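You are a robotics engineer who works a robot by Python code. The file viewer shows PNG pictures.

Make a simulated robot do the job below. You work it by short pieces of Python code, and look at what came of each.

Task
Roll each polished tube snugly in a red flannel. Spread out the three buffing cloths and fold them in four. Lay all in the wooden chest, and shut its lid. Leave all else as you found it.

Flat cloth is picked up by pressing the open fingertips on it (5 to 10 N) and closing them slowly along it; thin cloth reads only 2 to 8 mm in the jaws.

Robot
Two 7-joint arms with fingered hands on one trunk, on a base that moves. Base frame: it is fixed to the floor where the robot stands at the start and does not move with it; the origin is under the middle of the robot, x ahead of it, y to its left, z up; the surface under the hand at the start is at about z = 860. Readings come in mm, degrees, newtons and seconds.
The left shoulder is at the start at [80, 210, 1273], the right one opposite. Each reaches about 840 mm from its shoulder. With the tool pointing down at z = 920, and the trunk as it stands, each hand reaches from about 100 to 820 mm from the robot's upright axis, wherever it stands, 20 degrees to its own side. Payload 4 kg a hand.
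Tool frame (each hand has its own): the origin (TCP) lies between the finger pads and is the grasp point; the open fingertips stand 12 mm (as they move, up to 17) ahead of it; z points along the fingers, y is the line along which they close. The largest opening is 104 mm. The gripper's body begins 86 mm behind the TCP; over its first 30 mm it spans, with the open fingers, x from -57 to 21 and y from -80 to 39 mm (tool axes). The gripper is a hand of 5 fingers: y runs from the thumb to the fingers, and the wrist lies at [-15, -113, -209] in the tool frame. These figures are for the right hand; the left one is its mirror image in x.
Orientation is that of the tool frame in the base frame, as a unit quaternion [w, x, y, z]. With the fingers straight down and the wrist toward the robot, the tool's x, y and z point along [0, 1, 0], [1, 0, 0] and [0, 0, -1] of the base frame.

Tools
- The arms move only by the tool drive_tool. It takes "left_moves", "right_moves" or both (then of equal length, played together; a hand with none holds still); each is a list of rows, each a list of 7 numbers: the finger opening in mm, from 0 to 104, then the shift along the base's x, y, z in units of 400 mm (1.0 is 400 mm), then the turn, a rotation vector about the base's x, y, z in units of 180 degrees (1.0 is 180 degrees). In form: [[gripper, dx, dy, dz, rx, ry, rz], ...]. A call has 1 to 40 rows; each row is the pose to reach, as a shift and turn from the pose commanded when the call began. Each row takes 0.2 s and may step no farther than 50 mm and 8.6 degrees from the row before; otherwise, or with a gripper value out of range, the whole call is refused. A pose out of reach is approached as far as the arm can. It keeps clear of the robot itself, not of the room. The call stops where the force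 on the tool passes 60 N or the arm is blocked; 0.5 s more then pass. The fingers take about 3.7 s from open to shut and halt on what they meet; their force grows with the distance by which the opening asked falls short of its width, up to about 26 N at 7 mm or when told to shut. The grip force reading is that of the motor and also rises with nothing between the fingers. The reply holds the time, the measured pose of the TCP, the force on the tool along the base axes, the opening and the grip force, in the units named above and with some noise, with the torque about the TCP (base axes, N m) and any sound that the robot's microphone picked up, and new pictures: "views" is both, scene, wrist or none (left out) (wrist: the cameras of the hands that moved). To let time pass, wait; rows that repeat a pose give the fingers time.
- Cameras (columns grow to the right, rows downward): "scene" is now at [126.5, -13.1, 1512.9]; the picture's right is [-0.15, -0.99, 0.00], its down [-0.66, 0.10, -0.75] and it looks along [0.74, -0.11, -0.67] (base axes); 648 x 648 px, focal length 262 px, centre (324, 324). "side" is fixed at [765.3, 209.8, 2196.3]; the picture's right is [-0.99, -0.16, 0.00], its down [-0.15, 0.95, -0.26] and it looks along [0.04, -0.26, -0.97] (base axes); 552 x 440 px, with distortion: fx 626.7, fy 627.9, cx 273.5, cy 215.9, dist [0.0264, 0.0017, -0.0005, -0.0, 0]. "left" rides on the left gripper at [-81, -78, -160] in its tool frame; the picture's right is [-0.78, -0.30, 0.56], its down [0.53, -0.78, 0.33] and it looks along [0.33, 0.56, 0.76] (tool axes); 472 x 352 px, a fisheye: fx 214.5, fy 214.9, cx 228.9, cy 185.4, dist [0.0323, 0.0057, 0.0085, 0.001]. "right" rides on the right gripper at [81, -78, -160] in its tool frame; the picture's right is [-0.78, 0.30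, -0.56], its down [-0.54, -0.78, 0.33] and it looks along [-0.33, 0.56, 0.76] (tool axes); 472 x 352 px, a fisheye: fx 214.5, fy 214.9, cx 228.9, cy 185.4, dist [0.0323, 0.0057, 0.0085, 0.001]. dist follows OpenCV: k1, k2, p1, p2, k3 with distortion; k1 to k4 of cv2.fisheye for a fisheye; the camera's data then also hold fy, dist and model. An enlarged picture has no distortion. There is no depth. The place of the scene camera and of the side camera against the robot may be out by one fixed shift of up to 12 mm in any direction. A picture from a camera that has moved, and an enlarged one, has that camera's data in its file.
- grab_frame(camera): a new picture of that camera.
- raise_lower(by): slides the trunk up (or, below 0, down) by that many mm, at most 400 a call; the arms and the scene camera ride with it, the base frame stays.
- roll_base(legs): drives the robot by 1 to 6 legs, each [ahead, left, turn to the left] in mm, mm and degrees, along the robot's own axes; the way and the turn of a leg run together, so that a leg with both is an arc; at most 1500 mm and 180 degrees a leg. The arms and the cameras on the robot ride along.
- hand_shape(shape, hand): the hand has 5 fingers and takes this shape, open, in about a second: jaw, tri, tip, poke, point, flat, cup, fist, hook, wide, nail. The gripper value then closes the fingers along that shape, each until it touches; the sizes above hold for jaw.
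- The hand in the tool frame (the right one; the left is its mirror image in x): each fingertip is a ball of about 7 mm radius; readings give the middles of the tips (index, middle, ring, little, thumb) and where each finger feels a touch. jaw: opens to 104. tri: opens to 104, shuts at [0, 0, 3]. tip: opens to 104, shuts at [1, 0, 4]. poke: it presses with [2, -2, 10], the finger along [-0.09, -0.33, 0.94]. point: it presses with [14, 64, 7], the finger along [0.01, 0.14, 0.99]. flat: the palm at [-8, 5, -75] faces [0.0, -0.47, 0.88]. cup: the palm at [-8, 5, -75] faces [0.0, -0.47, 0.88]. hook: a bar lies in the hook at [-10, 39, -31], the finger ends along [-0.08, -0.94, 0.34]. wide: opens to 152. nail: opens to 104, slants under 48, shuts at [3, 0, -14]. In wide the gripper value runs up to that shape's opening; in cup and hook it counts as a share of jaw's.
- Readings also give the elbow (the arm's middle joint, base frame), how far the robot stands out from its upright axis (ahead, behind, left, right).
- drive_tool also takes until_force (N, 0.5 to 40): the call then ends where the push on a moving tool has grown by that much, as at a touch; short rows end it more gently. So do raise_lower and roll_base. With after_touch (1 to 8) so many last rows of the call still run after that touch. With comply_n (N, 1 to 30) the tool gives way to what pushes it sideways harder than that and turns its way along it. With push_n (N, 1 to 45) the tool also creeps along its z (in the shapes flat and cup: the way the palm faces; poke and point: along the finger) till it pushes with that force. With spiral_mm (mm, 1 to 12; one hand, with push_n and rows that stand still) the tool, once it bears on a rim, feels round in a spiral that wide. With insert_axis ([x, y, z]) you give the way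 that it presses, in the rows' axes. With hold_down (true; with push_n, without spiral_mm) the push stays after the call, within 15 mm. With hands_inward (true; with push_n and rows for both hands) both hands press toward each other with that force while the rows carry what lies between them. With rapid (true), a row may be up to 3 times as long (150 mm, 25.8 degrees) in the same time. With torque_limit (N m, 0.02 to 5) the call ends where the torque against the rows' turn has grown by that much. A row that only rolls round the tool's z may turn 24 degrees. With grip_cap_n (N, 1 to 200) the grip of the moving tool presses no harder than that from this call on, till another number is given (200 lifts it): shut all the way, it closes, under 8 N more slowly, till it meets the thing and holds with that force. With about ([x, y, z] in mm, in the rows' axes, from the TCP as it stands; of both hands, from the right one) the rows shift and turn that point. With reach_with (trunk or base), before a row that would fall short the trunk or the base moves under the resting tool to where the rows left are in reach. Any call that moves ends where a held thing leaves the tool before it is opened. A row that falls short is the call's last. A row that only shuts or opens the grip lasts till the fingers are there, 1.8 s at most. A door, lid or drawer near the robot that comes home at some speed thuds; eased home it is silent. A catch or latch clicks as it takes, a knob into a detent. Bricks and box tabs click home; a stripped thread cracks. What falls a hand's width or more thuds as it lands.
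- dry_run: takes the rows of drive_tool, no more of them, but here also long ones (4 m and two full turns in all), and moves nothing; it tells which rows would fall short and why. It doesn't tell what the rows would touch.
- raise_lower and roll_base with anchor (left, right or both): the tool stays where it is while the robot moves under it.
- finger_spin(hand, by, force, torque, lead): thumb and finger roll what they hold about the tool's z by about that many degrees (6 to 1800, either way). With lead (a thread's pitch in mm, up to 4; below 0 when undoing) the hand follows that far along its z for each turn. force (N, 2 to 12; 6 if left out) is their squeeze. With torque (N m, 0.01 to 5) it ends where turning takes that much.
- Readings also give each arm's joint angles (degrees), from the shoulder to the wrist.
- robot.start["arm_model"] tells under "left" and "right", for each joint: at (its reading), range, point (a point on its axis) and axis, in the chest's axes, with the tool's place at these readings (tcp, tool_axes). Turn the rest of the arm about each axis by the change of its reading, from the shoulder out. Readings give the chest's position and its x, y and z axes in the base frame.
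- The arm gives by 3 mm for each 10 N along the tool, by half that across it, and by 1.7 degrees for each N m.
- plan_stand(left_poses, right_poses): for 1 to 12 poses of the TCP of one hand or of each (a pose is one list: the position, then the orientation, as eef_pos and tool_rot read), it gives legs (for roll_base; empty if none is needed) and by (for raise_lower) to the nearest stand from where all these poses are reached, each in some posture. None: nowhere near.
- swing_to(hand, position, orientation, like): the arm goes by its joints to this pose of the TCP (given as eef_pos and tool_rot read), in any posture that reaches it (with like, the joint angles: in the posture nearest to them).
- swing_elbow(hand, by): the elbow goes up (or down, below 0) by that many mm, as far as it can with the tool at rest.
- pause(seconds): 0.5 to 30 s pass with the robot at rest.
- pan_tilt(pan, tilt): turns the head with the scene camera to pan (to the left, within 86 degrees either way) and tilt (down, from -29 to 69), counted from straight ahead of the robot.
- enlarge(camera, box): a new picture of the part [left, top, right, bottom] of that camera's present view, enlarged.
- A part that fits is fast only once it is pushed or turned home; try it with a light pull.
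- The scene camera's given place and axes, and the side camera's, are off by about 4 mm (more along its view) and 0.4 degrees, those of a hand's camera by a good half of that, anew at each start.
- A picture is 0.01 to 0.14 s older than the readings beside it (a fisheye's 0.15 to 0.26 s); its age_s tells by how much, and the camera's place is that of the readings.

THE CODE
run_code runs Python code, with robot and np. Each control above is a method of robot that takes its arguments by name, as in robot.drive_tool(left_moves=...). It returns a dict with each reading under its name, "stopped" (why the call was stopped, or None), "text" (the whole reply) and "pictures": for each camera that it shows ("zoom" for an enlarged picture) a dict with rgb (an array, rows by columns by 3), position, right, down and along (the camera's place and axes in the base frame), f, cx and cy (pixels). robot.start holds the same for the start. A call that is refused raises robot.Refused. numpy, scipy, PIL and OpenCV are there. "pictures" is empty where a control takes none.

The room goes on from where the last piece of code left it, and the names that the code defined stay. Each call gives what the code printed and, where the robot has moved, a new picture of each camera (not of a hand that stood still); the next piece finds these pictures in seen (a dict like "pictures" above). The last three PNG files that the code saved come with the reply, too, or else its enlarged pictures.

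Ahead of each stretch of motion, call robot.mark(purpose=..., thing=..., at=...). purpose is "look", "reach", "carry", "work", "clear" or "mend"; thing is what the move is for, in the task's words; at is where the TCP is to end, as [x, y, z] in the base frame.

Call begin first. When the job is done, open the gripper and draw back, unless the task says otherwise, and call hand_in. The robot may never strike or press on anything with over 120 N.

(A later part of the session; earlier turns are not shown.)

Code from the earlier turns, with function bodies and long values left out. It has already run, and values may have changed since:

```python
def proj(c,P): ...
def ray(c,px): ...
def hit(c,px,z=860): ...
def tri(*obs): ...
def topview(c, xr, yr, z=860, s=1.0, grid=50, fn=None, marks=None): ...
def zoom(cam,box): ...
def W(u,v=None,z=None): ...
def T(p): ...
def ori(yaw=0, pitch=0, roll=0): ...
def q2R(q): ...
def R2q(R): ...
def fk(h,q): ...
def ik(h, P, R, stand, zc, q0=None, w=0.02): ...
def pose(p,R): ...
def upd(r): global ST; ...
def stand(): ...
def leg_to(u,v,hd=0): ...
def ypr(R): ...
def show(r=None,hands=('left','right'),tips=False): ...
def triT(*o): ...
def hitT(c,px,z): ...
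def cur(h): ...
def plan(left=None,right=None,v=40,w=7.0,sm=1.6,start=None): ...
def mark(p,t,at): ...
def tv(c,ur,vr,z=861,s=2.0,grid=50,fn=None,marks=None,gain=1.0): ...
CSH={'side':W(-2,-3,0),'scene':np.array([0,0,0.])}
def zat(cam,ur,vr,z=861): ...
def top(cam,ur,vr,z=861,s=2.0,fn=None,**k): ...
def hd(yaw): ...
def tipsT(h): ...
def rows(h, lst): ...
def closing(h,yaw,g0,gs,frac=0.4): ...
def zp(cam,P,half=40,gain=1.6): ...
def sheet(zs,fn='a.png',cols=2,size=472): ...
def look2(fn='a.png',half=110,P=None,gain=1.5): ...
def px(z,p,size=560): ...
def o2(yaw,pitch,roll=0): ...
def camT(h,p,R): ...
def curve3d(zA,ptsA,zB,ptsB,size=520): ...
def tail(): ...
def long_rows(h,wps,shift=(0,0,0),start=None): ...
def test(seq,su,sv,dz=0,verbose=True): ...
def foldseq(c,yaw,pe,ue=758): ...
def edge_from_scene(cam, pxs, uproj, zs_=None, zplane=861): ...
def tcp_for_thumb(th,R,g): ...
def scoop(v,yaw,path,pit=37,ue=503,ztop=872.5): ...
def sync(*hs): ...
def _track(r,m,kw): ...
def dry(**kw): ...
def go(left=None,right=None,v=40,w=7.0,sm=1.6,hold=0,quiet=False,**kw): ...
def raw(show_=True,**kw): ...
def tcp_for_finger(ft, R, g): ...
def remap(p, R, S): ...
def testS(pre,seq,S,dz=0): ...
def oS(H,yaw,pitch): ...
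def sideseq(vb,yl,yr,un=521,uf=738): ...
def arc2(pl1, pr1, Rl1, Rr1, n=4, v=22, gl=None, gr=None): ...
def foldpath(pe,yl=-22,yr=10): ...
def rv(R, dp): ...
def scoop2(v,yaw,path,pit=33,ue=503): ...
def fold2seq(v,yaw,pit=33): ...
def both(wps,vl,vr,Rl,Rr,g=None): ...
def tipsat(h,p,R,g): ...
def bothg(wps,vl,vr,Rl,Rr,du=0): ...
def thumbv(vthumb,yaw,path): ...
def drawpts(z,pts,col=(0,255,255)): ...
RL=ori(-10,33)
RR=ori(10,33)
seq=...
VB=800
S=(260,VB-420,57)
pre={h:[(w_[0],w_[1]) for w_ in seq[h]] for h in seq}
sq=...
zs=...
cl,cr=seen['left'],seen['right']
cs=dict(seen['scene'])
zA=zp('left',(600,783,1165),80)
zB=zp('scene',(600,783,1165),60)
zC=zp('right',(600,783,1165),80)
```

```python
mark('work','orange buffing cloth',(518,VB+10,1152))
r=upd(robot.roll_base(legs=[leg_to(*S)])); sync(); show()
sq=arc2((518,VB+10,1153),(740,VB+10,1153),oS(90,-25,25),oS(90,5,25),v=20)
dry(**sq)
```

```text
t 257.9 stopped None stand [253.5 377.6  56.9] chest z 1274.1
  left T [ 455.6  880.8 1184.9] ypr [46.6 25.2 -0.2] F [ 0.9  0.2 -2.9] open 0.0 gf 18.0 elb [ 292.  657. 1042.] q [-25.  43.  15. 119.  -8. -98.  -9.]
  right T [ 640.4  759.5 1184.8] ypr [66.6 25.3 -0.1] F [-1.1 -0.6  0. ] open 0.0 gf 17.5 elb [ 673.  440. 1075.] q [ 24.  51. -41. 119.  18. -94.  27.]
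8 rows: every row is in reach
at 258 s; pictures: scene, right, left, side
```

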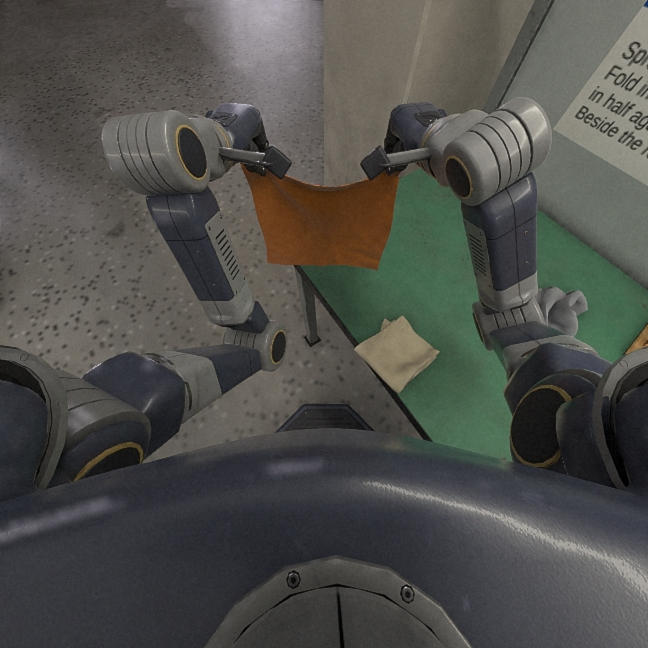

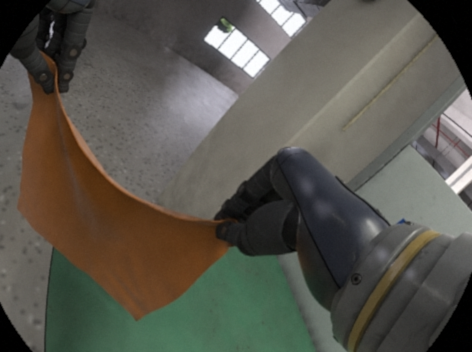

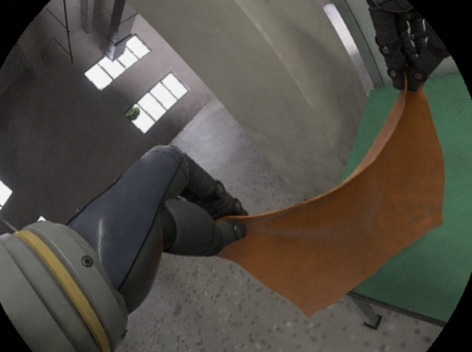

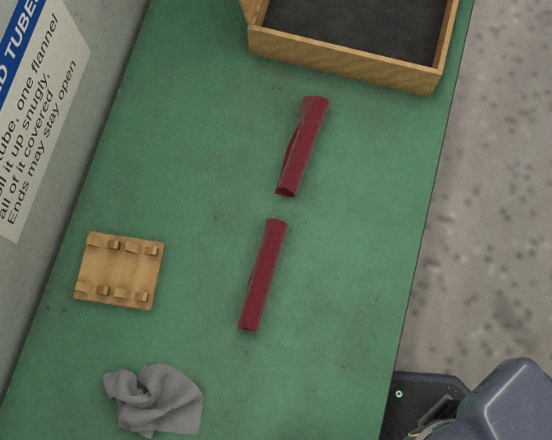

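```python
sq=arc2((520,VB+22,1156),(743,VB+22,1156),oS(90,-25,25),oS(90,5,25),v=16)
go(**sq)
top('scene',(420,900),(520,1000),s=2.0,fn='b.png')
```

```text
t 262.5 stopped None stand [253.7 377.4  56.9] chest z 1274.1
  left T [ 521.7  821.2 1156.7] ypr [67.2 22.8 10.3] F [-0.5 -1.1 -1.7] open 0.0 gf 18.4 elb [ 314.  614. 1044.] q [ -41.   44.   -2.  103.  -48. -100.   17.]
  right T [ 744.4  821.  1156.6] ypr [94.6 24.9 -1.9] F [-0.9  0.1 -0.2] open 0.0 gf 18.0 elb [ 699.  422. 1094.] q [ 31.  56. -32.  84.  58. -72. -22.]
  | left joints allow a turn about the tool's z of: [200.0, -130.0]
  | right joints allow a turn about the tool's z of: [110.0, -120.0]
at 263 s; pictures: scene, right, left, side, b.png
```

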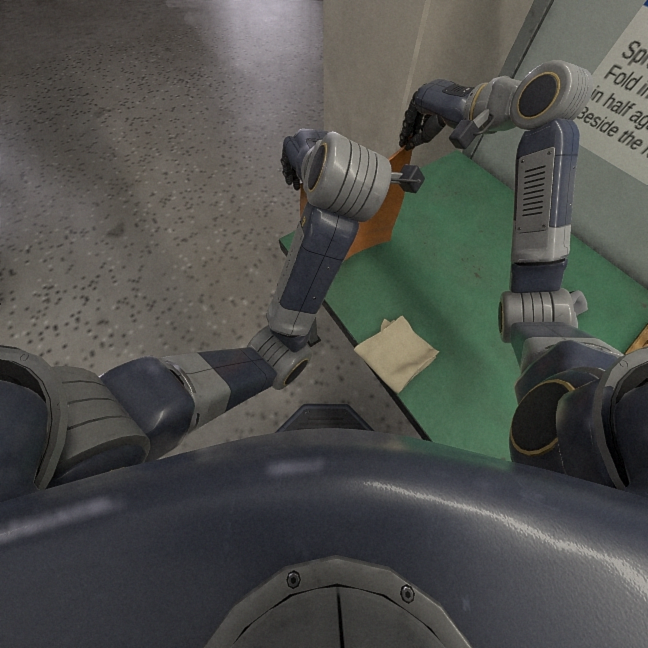

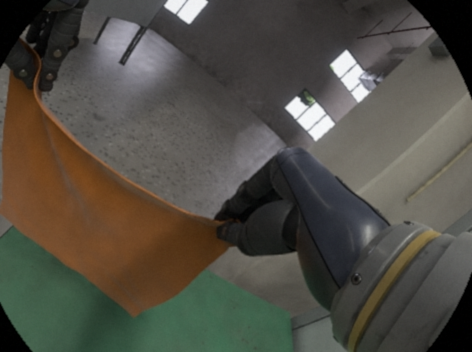

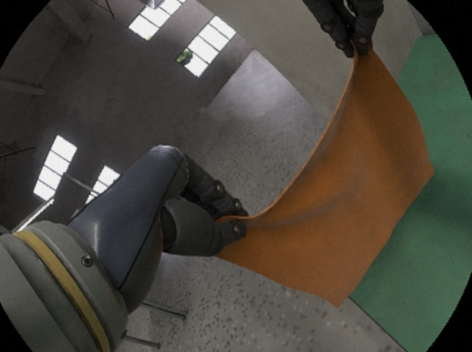

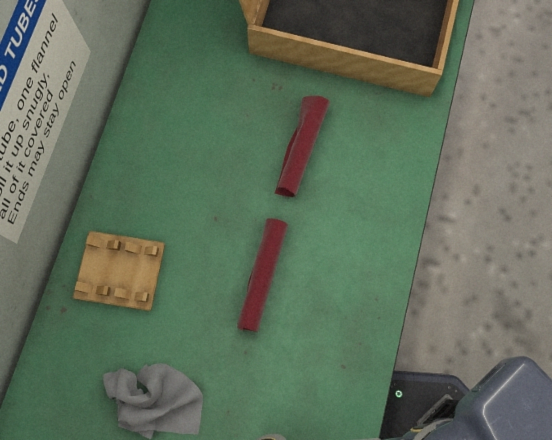

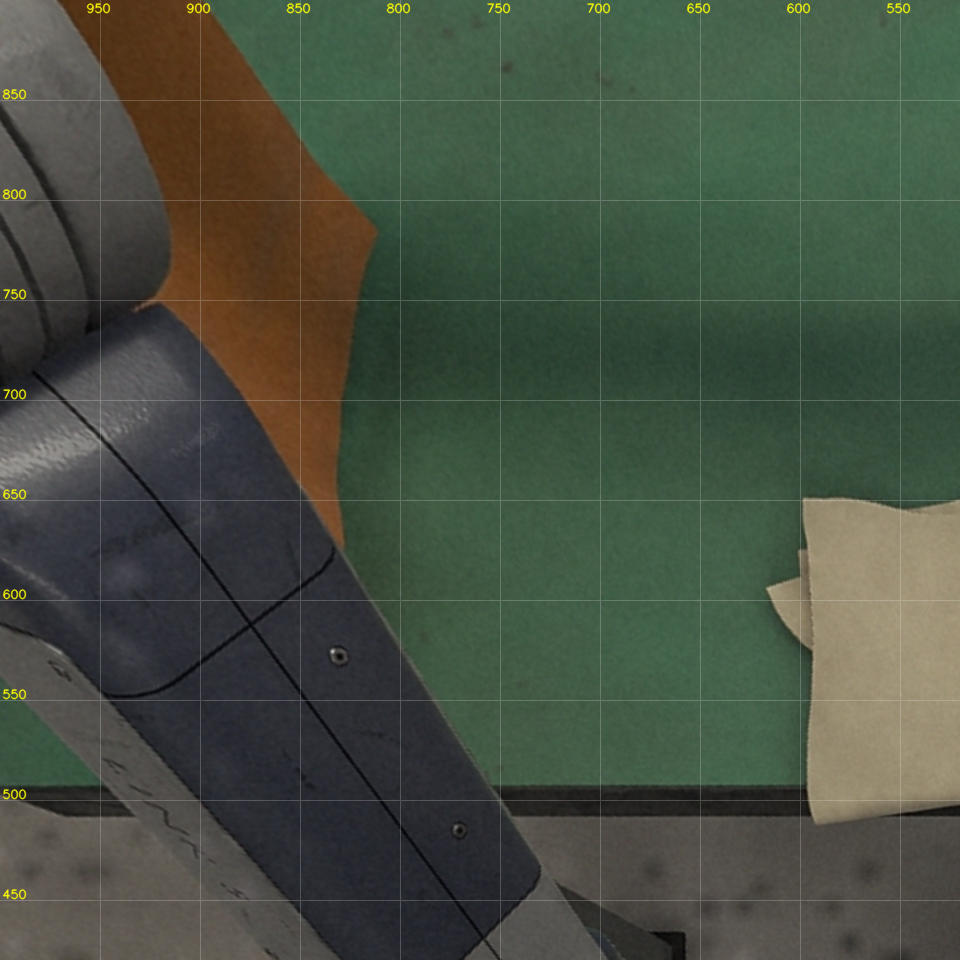

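```python
cl,cr=seen['left'],seen['right']; cs=dict(seen['scene']); cs['position']=cs['position']+CSH['scene']
print('bottom far ',triT((cl,(435,172.5)),(cr,(134,317)),(cs,(391,238))), triT((cl,(435,172.5)),(cr,(134,317))))
for z in (870,875,880): print('bottom near',hitT(cl,(338.5,308),z))
print('bench edge in left cam',hitT(cl,(352,299),860),hitT(cl,(410,350),860))
A=zp('left',(490,820,872),50); B=zp('right',(490,820,872),50); sheet([A,B],'a.png',size=520)
```

```text
bottom far  (array([768. , 799.4, 892.5]), array([2.4, 1.4, 1.2])) (array([771.5, 802.9, 882.2]), array([1.2, 1.2]))
bottom near [476.5 820.5 870. ]
bottom near [477.6 818.4 875. ]
bottom near [478.7 816.3 880. ]
bench edge in left cam [503.5 815.8 860. ] [507.3 682.7 860. ]
at 263 s; pictures: a.png
```

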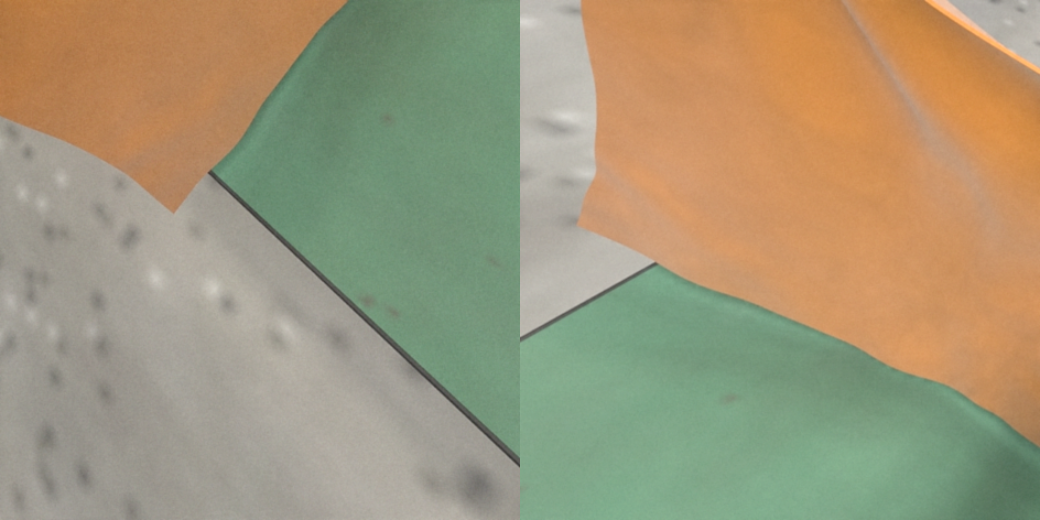

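```python
uL,uR=522,745
path=[(800,1139,25,14),(765,1119,25,18),(700,1061,25,22),(630,993,20,20)]
sq=dict(left=[((uL,v_,z_),oS(90,-25,p_),None,s_) for v_,z_,p_,s_ in path],right=[((uR,v_,z_),oS(90,5,p_),None,s_) for v_,z_,p_,s_ in path])
mark('work','orange buffing cloth',(uL,630,993))
dry(**sq)
go(**sq)
top('scene',(420,900),(520,1000),s=2.0,fn='b.png')
look2('a.png',130,P=(633,730,880))
```

```text
15 rows: every row is in reach
t 266.4 stopped None stand [253.7 377.4  56.9] chest z 1273.5
  left T [522.7 629.1 993.2] ypr [66.3 18.   8.3] F [-0.4 -0.7 -3.3] open 0.0 gf 18.1 elb [227. 554. 990.] q [ -63.   23.  -12.   98.  -55. -108.   55.]
  right T [746.1 628.8 993.2] ypr [94.5 19.9 -1.4] F [ 1.9 -1.  -1.1] open 0.0 gf 17.6 elb [562. 313. 985.] q [ 61.  20. -32. 104.  59. -85. -51.]
  | left joints allow a turn about the tool's z of: [280.0, -130.0]
  | right joints allow a turn about the tool's z of: [120.0, -170.0]
at 267 s; pictures: scene, right, left, side, b.png, a.png
```

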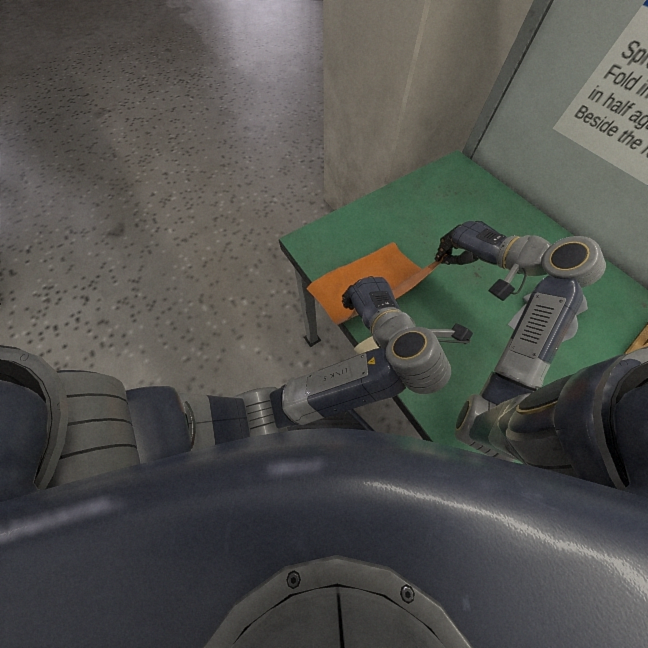

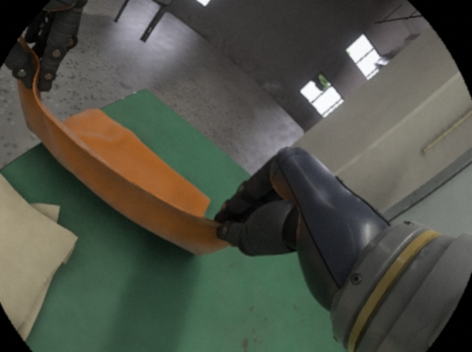

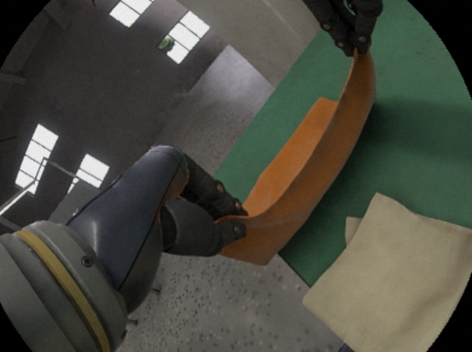

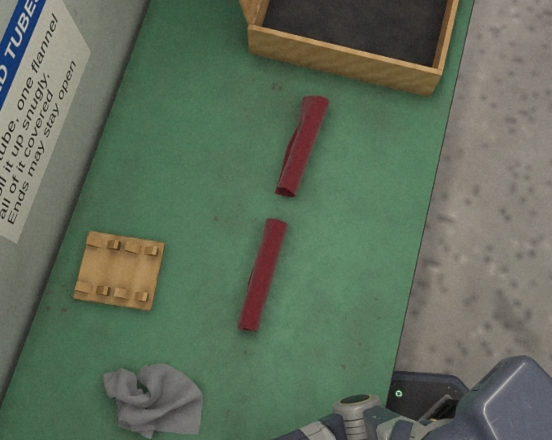

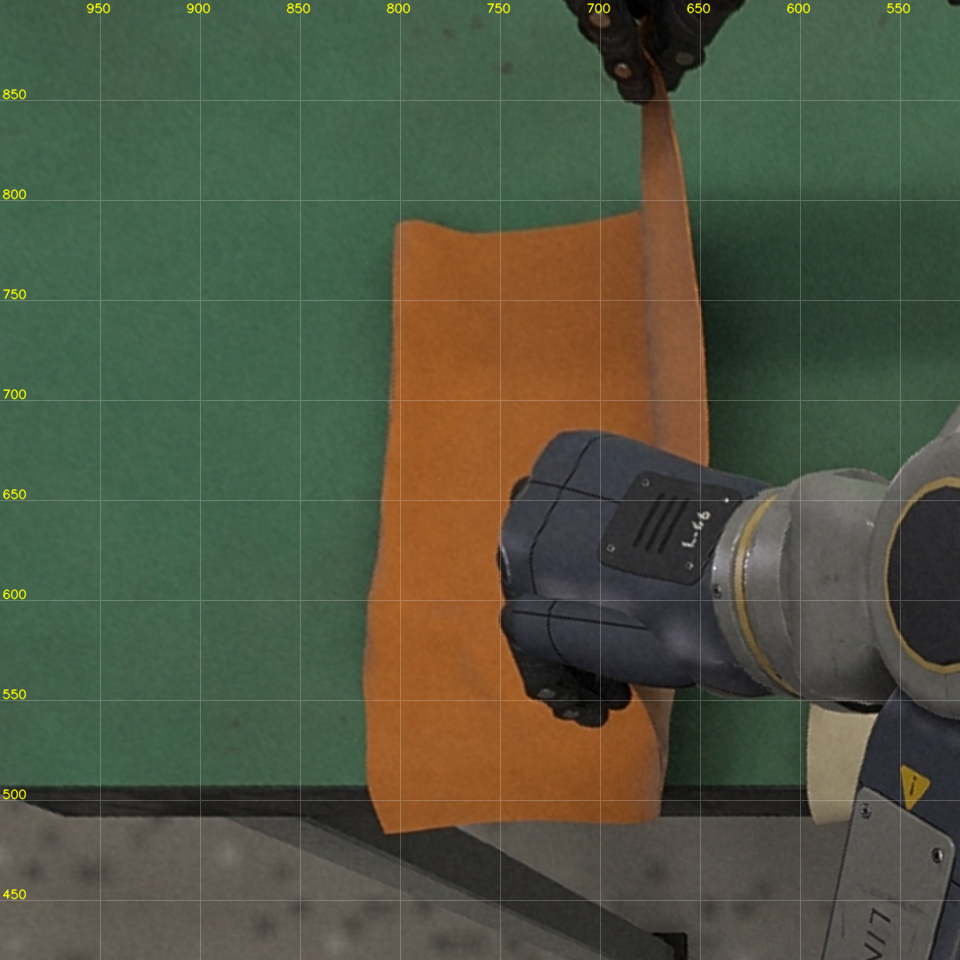

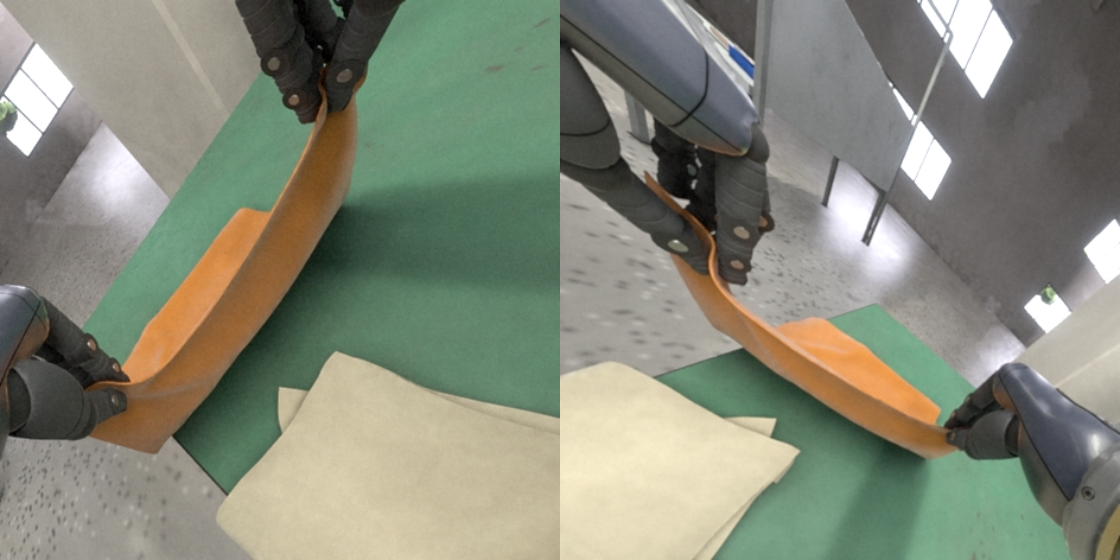

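```python
A=zp('scene',(780,800,862),20); B=zp('scene',(500,800,862),20); C=zp('left',(780,790,862),25); D=zp('right',(520,800,862),35)
sheet([A,B,C,D],'a.png',size=520)
top('left',(420,900),(520,1000),s=1.6,fn='b.png',z=862);top('right',(420,900),(520,1000),s=1.6,fn='c.png',z=862)
```

```text
at 267 s; pictures: a.png, b.png, c.png
```

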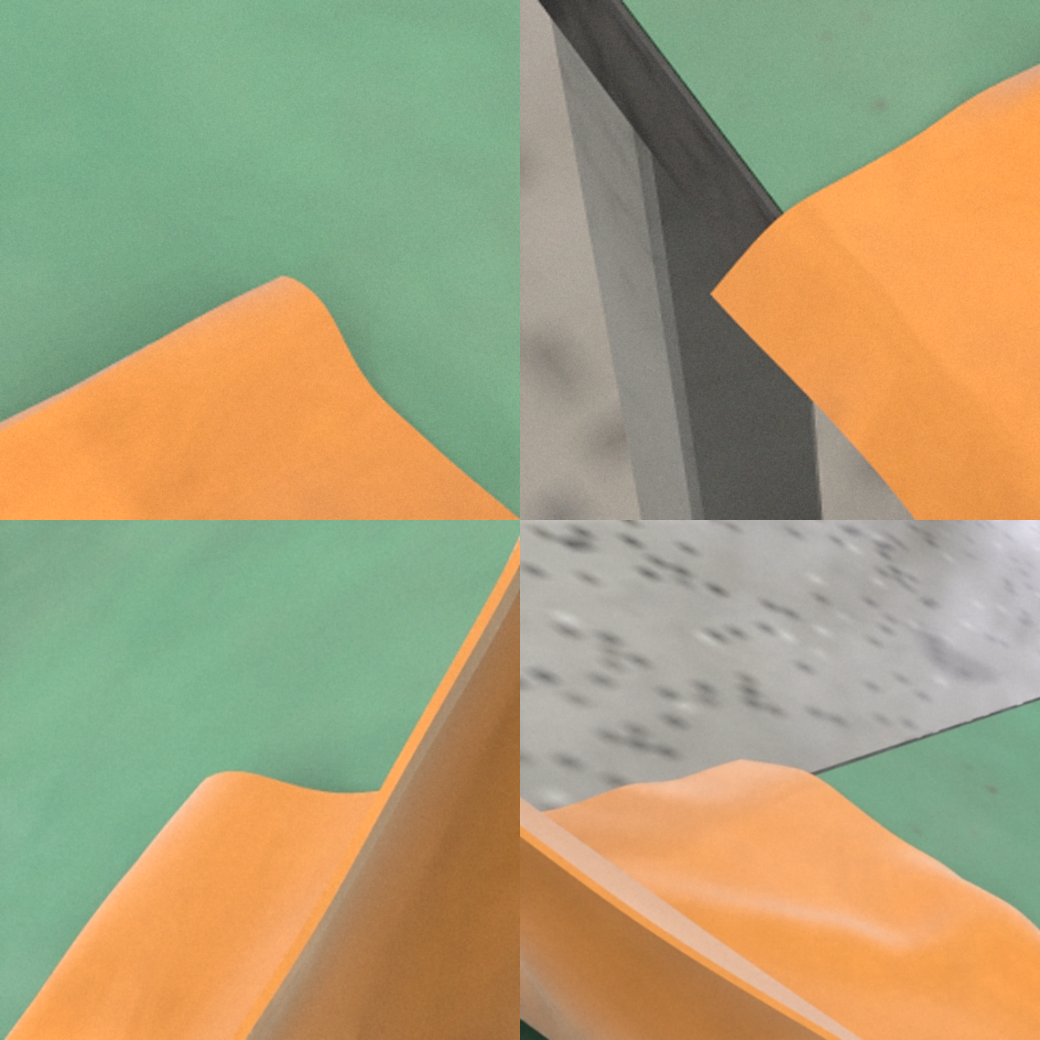

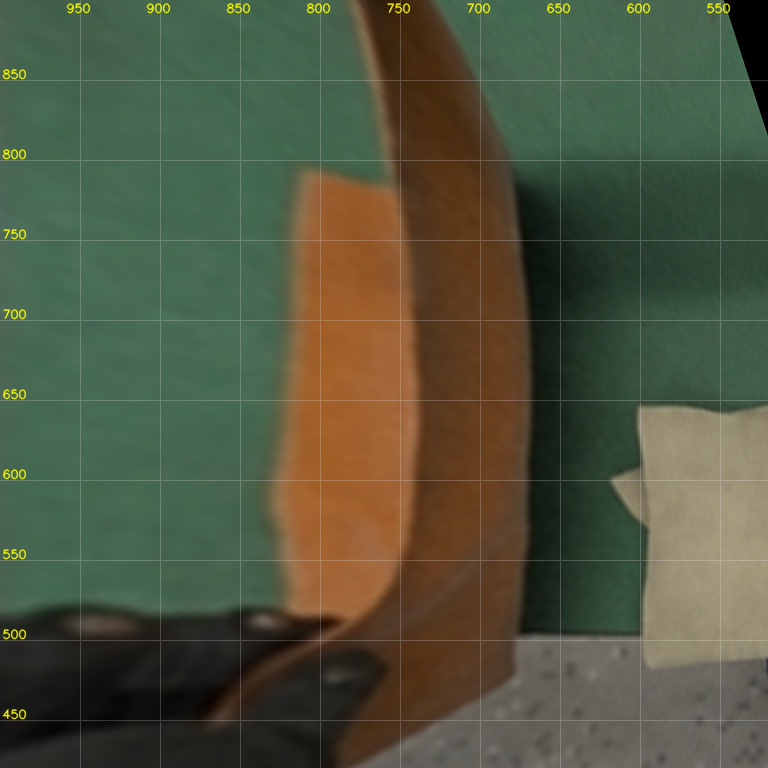

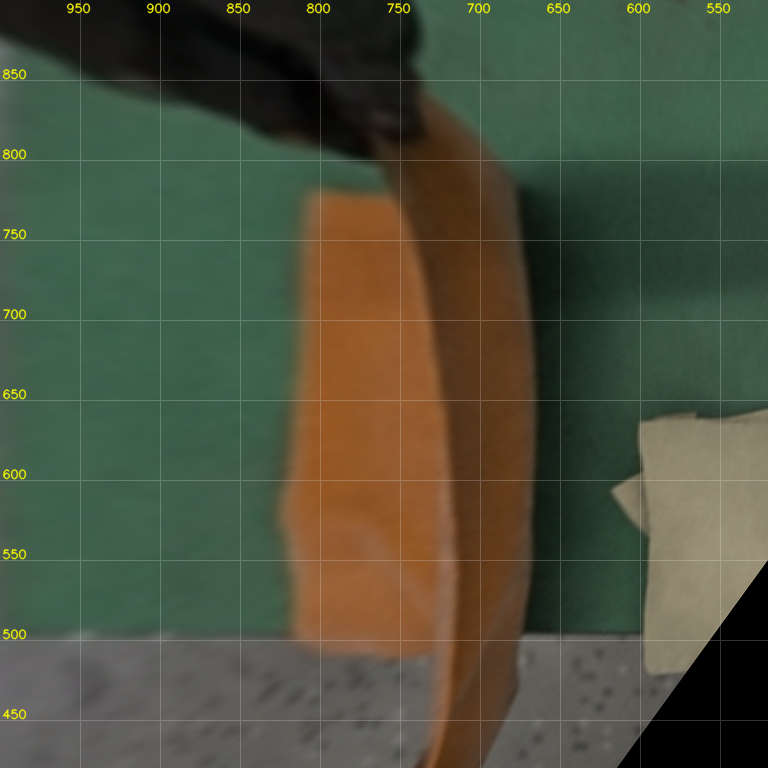

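```python
mark('work','orange buffing cloth',(uL,602,996))
go(left=[((uL,602,996),None,None,9)],right=[((uR,600,996),None,None,9)])
top('scene',(420,900),(520,1000),s=2.0,fn='b.png')
A=zp('scene',(780,780,862),20); B=zp('scene',(600,780,862),20); C=zp('left',(780,770,862),25); D=zp('right',(560,780,862),35)
sheet([A,B,C,D],'a.png',size=420)
```

```text
t 268.0 stopped None stand [253.7 377.4  56.9] chest z 1273.5
  left T [523.1 601.6 996.7] ypr [66.3 18.1  8.4] F [-1.  -0.3 -2.7] open 0.0 gf 17.8 elb [235. 547. 993.] q [ -66.   25.  -14.   96.  -55. -112.   58.]
  right T [745.8 598.8 996.2] ypr [94.5 19.9 -1.4] F [ 0.3 -0.3 -0.3] open 0.0 gf 17.6 elb [550. 308. 983.] q [ 64.  18. -30. 106.  61. -90. -54.]
  | left joints allow a turn about the tool's z of: [280.0, -130.0]
  | right joints allow a turn about the tool's z of: [120.0, -170.0]
at 268 s; pictures: scene, right, left, side, b.png, a.png
```

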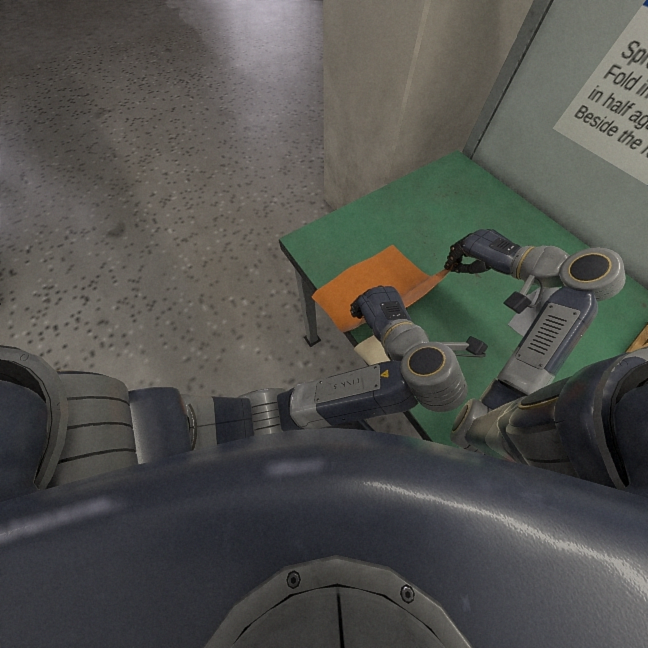

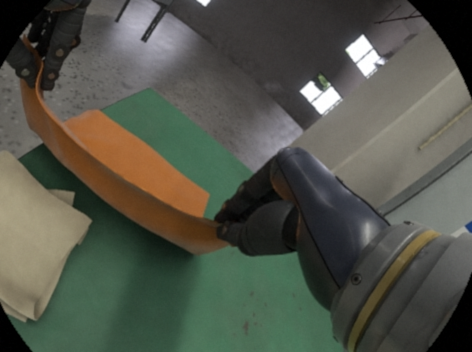

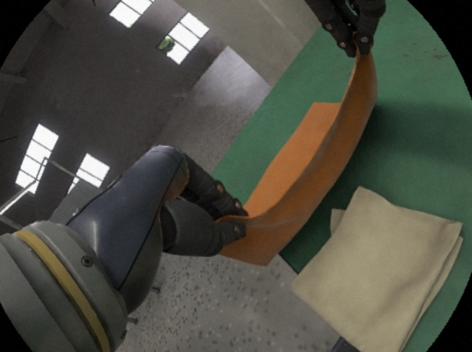

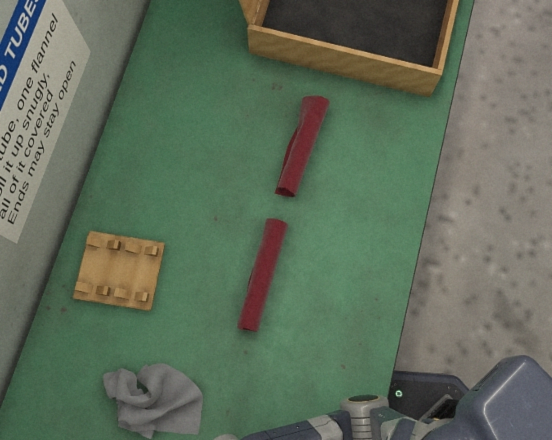

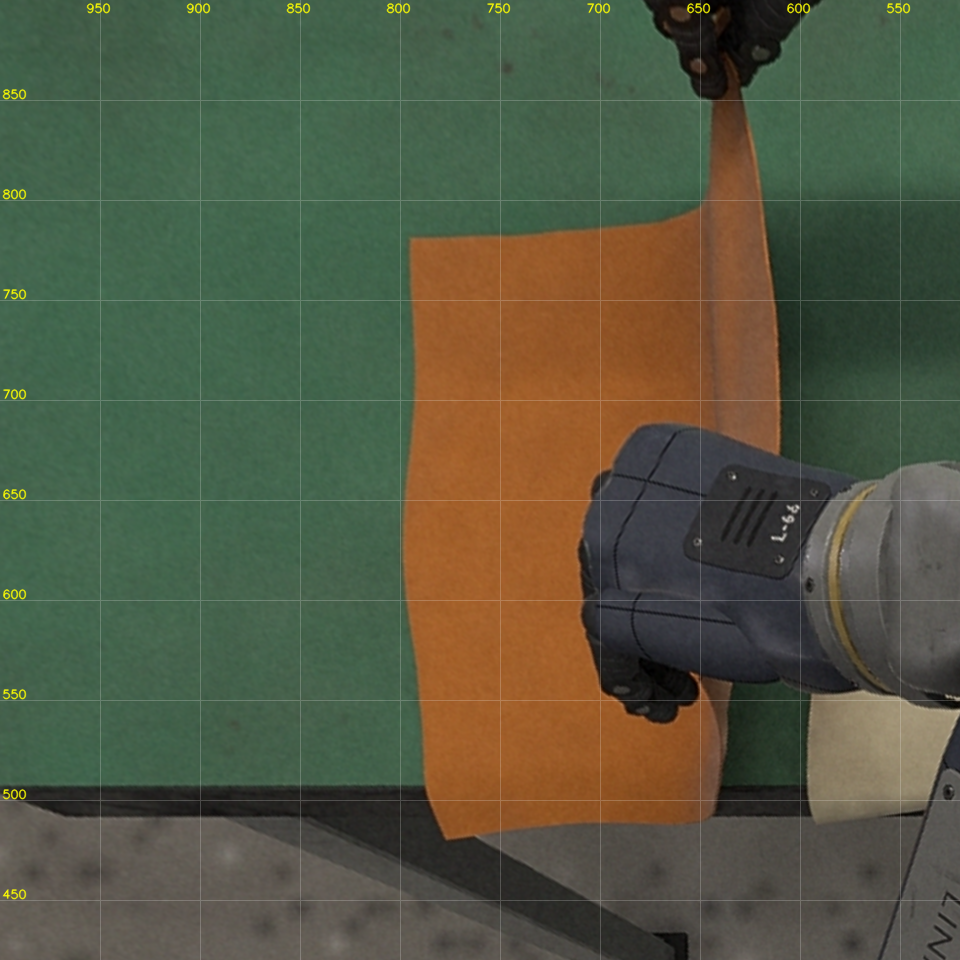

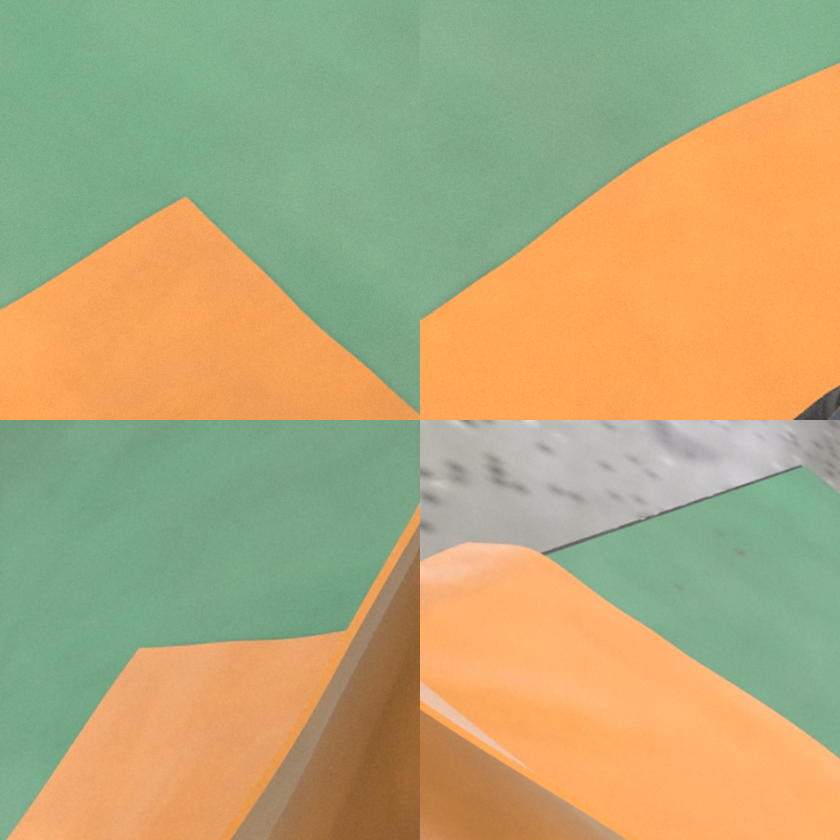

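```python
cl,cr=seen['left'],seen['right']
print('far corner',hitT(cl,(314,102),862),hitT(cr,(209.5,194),862),triT((cl,(314,102)),(cr,(209.5,194))))
sq=dict(left=[((522,650,987),oS(90,-25,5),None,16),((522,708,948),oS(90,-22,-22),None,16),((522,755,892),oS(90,-22,-40),None,12)],
        right=[((745,652,990),oS(90,10,5),None,16),((745,712,950),oS(90,10,-22),None,16),((746,760,892),oS(90,10,-40),None,12)])
for h in sq: print(tipsat(h,sq[h][-1][0],sq[h][-1][1],0).tolist())
mark('work','orange buffing cloth',sq['left'][-1][0])
dry(**sq)
go(**sq)
top('scene',(420,900),(520,1000),s=2.0,fn='b.png')
look2('a.png',110,P=(633,760,875))
```

```text
far corner [781.6 794.3 862. ] [775.8 792.6 862. ] (array([770.9, 777.1, 874.3]), array([0.1, 0.1]))
[[530.0, 756.0, 886.0], [514.0, 761.0, 882.0], [500.0, 768.0, 881.0], [487.0, 782.0, 885.0], [519.0, 747.0, 894.0]]
[[739.0, 762.0, 885.0], [756.0, 764.0, 883.0], [771.0, 770.0, 884.0], [786.0, 781.0, 890.0], [747.0, 752.0, 895.0]]
16 rows: every row is in reach
t 272.7 stopped None stand [253.7 377.4  56.9] chest z 1273.9
  left T [523.1 754.5 893.1] ypr [ 72.6 -37.7 -13.7] F [ 2.8 -1.4  1.5] open 0.0 gf 18.0 elb [ 266.  611. 1012.] q [ -34.   33.   21.   76.    1. -101.   32.]
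  right T [747.1 760.  892.4] ypr [ 97.7 -39.4   6.3] F [ 0.8 -3.7 -0.1] open 0.0 gf 18.4 elb [ 663.  532. 1151.] q [  6.  68. -46.  19.  46. -88. -34.]
  | left joints allow a turn about the tool's z of: [120.0, -90.0]
  | right joints allow a turn about the tool's z of: [90.0, 0.0]
at 273 s; pictures: scene, right, left, side, b.png, a.png
```

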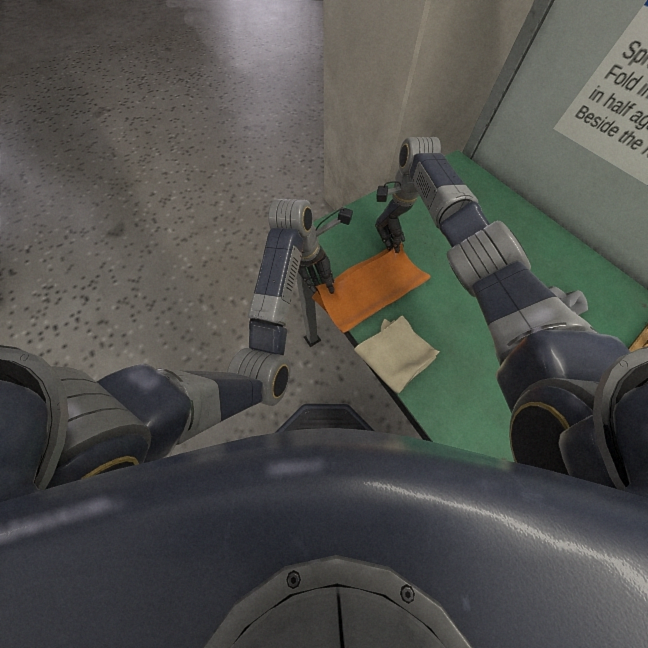

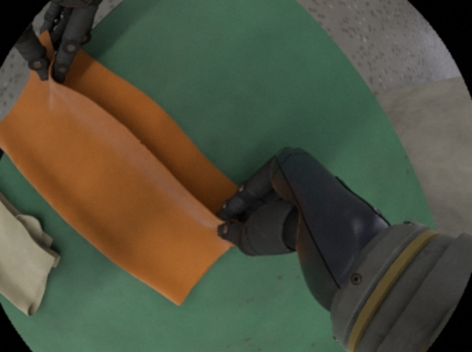

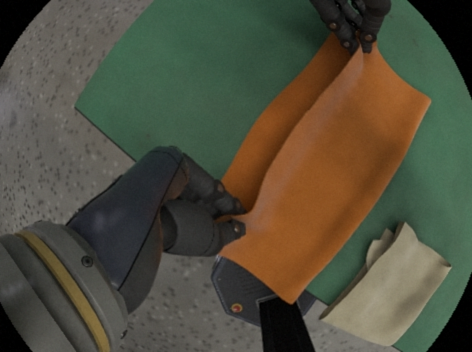

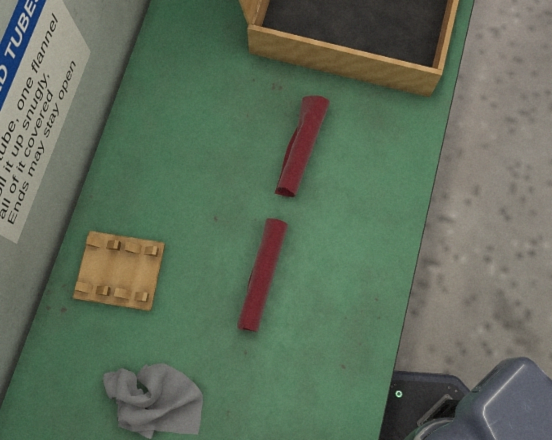

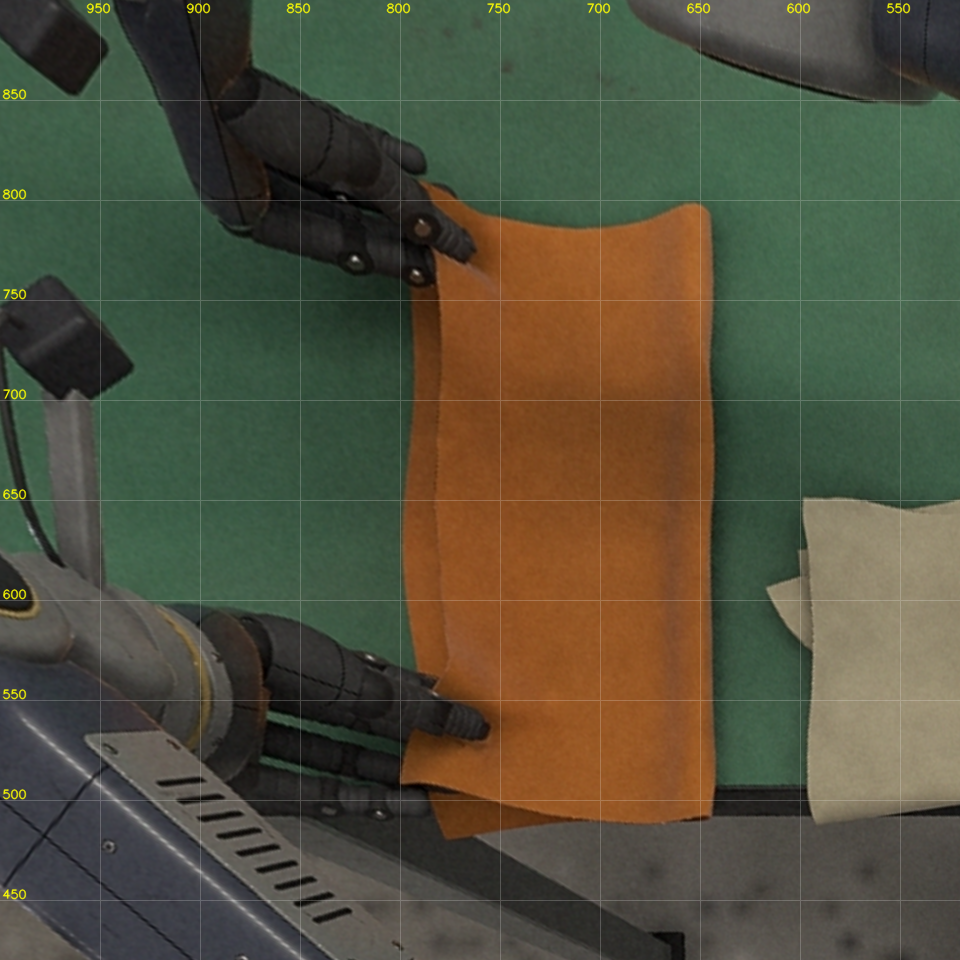

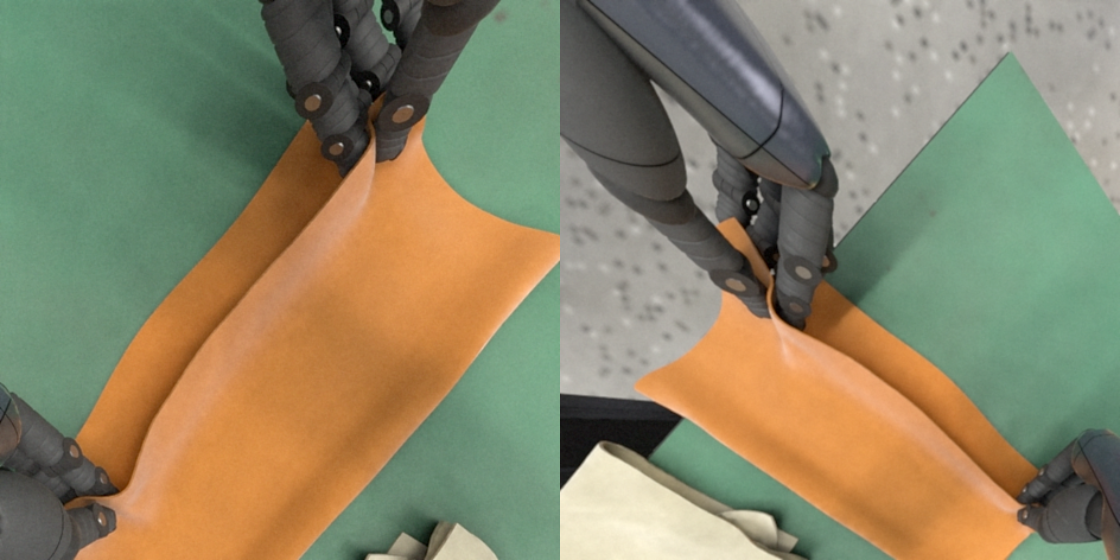

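```python
pl=[(765,884,-40,0,5),(773,884,-38,18,4),(776,884,-37,20,3),(800,883,-28,22,8),(812,895,-20,24,12),(805,950,-5,30,20)]
sq=dict(left=[((520,v_,z_),oS(90,-22,p_),g_,s_) for v_,z_,p_,g_,s_ in pl],right=[((745,v_+6,z_),oS(90,10,p_),g_,s_) for v_,z_,p_,g_,s_ in pl])
for h in sq:
    for w_ in sq[h][:4]: print(h,tipsat(h,w_[0],w_[1],w_[2]).tolist())
dry(**sq,sm=1.2)
```

```text
left [[528.0, 766.0, 878.0], [512.0, 771.0, 874.0], [498.0, 778.0, 873.0], [485.0, 792.0, 877.0], [517.0, 757.0, 886.0]]
left [[532.0, 781.0, 873.0], [516.0, 785.0, 869.0], [501.0, 793.0, 868.0], [488.0, 807.0, 874.0], [514.0, 759.0, 891.0]]
left [[532.0, 785.0, 873.0], [516.0, 789.0, 869.0], [502.0, 797.0, 868.0], [488.0, 811.0, 875.0], [513.0, 761.0, 892.0]]
left [[532.0, 811.0, 873.0], [517.0, 816.0, 870.0], [502.0, 825.0, 870.0], [488.0, 837.0, 879.0], [513.0, 783.0, 889.0]]
right [[738.0, 773.0, 877.0], [755.0, 775.0, 875.0], [770.0, 781.0, 876.0], [785.0, 792.0, 882.0], [746.0, 763.0, 887.0]]
right [[736.0, 788.0, 872.0], [753.0, 790.0, 870.0], [769.0, 796.0, 871.0], [783.0, 807.0, 879.0], [748.0, 764.0, 892.0]]
right [[736.0, 792.0, 872.0], [753.0, 794.0, 870.0], [769.0, 800.0, 870.0], [783.0, 811.0, 879.0], [748.0, 766.0, 892.0]]
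right [[736.0, 819.0, 872.0], [753.0, 821.0, 870.0], [768.0, 827.0, 872.0], [783.0, 836.0, 882.0], [748.0, 788.0, 889.0]]
16 rows: every row is in reach
at 273 s; pictures: scene, side
```

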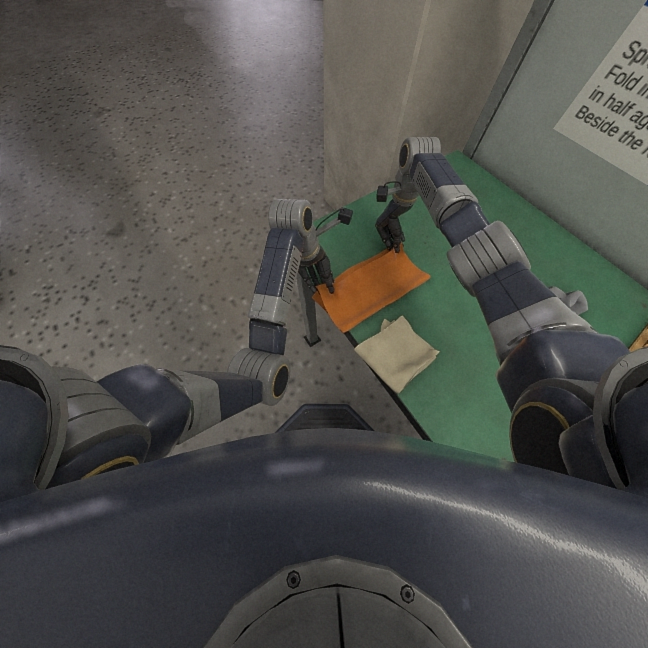

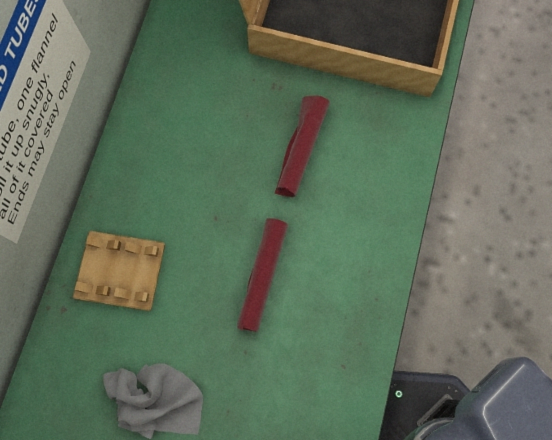

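```python
pl=[(765,885,-40,0,5),(772,887,-38,18,4),(775,887,-37,20,3),(800,886,-28,22,8),(812,897,-20,24,12),(800,955,-2,30,20)]
sq=dict(left=[((520,v_,z_),oS(90,-22,p_),g_,s_) for v_,z_,p_,g_,s_ in pl],right=[((745,v_+6,z_),oS(90,10,p_),g_,s_) for v_,z_,p_,g_,s_ in pl])
mark('clear','orange buffing cloth',sq['left'][-1][0])
go(**sq,sm=1.2)
top('scene',(420,900),(520,1000),s=2.0,fn='b.png')
look2('a.png',110,P=(633,740,865))
```

```text
t 276.6 stopped None stand [253.7 377.4  56.9] chest z 1274.0
  left T [521.4 798.9 956.1] ypr [67.9 -1.9 -0.7] F [ 1.9 -2.2 -1.7] open 28.9 gf 0.2 elb [241. 595. 998.] q [-38.  27.   7.  94. -26. -93.  36.]
  right T [746.3 804.5 955.4] ypr [99.8 -2.1  0.3] F [-0.5 -1.7 -0.5] open 31.0 gf 0.0 elb [ 680.  432. 1077.] q [ 26.  52. -41.  64.  51. -75. -32.]
  | left joints allow a turn about the tool's z of: [220.0, -140.0]
  | right joints allow a turn about the tool's z of: [150.0, -50.0]
at 277 s; pictures: scene, right, left, side, b.png, a.png
```

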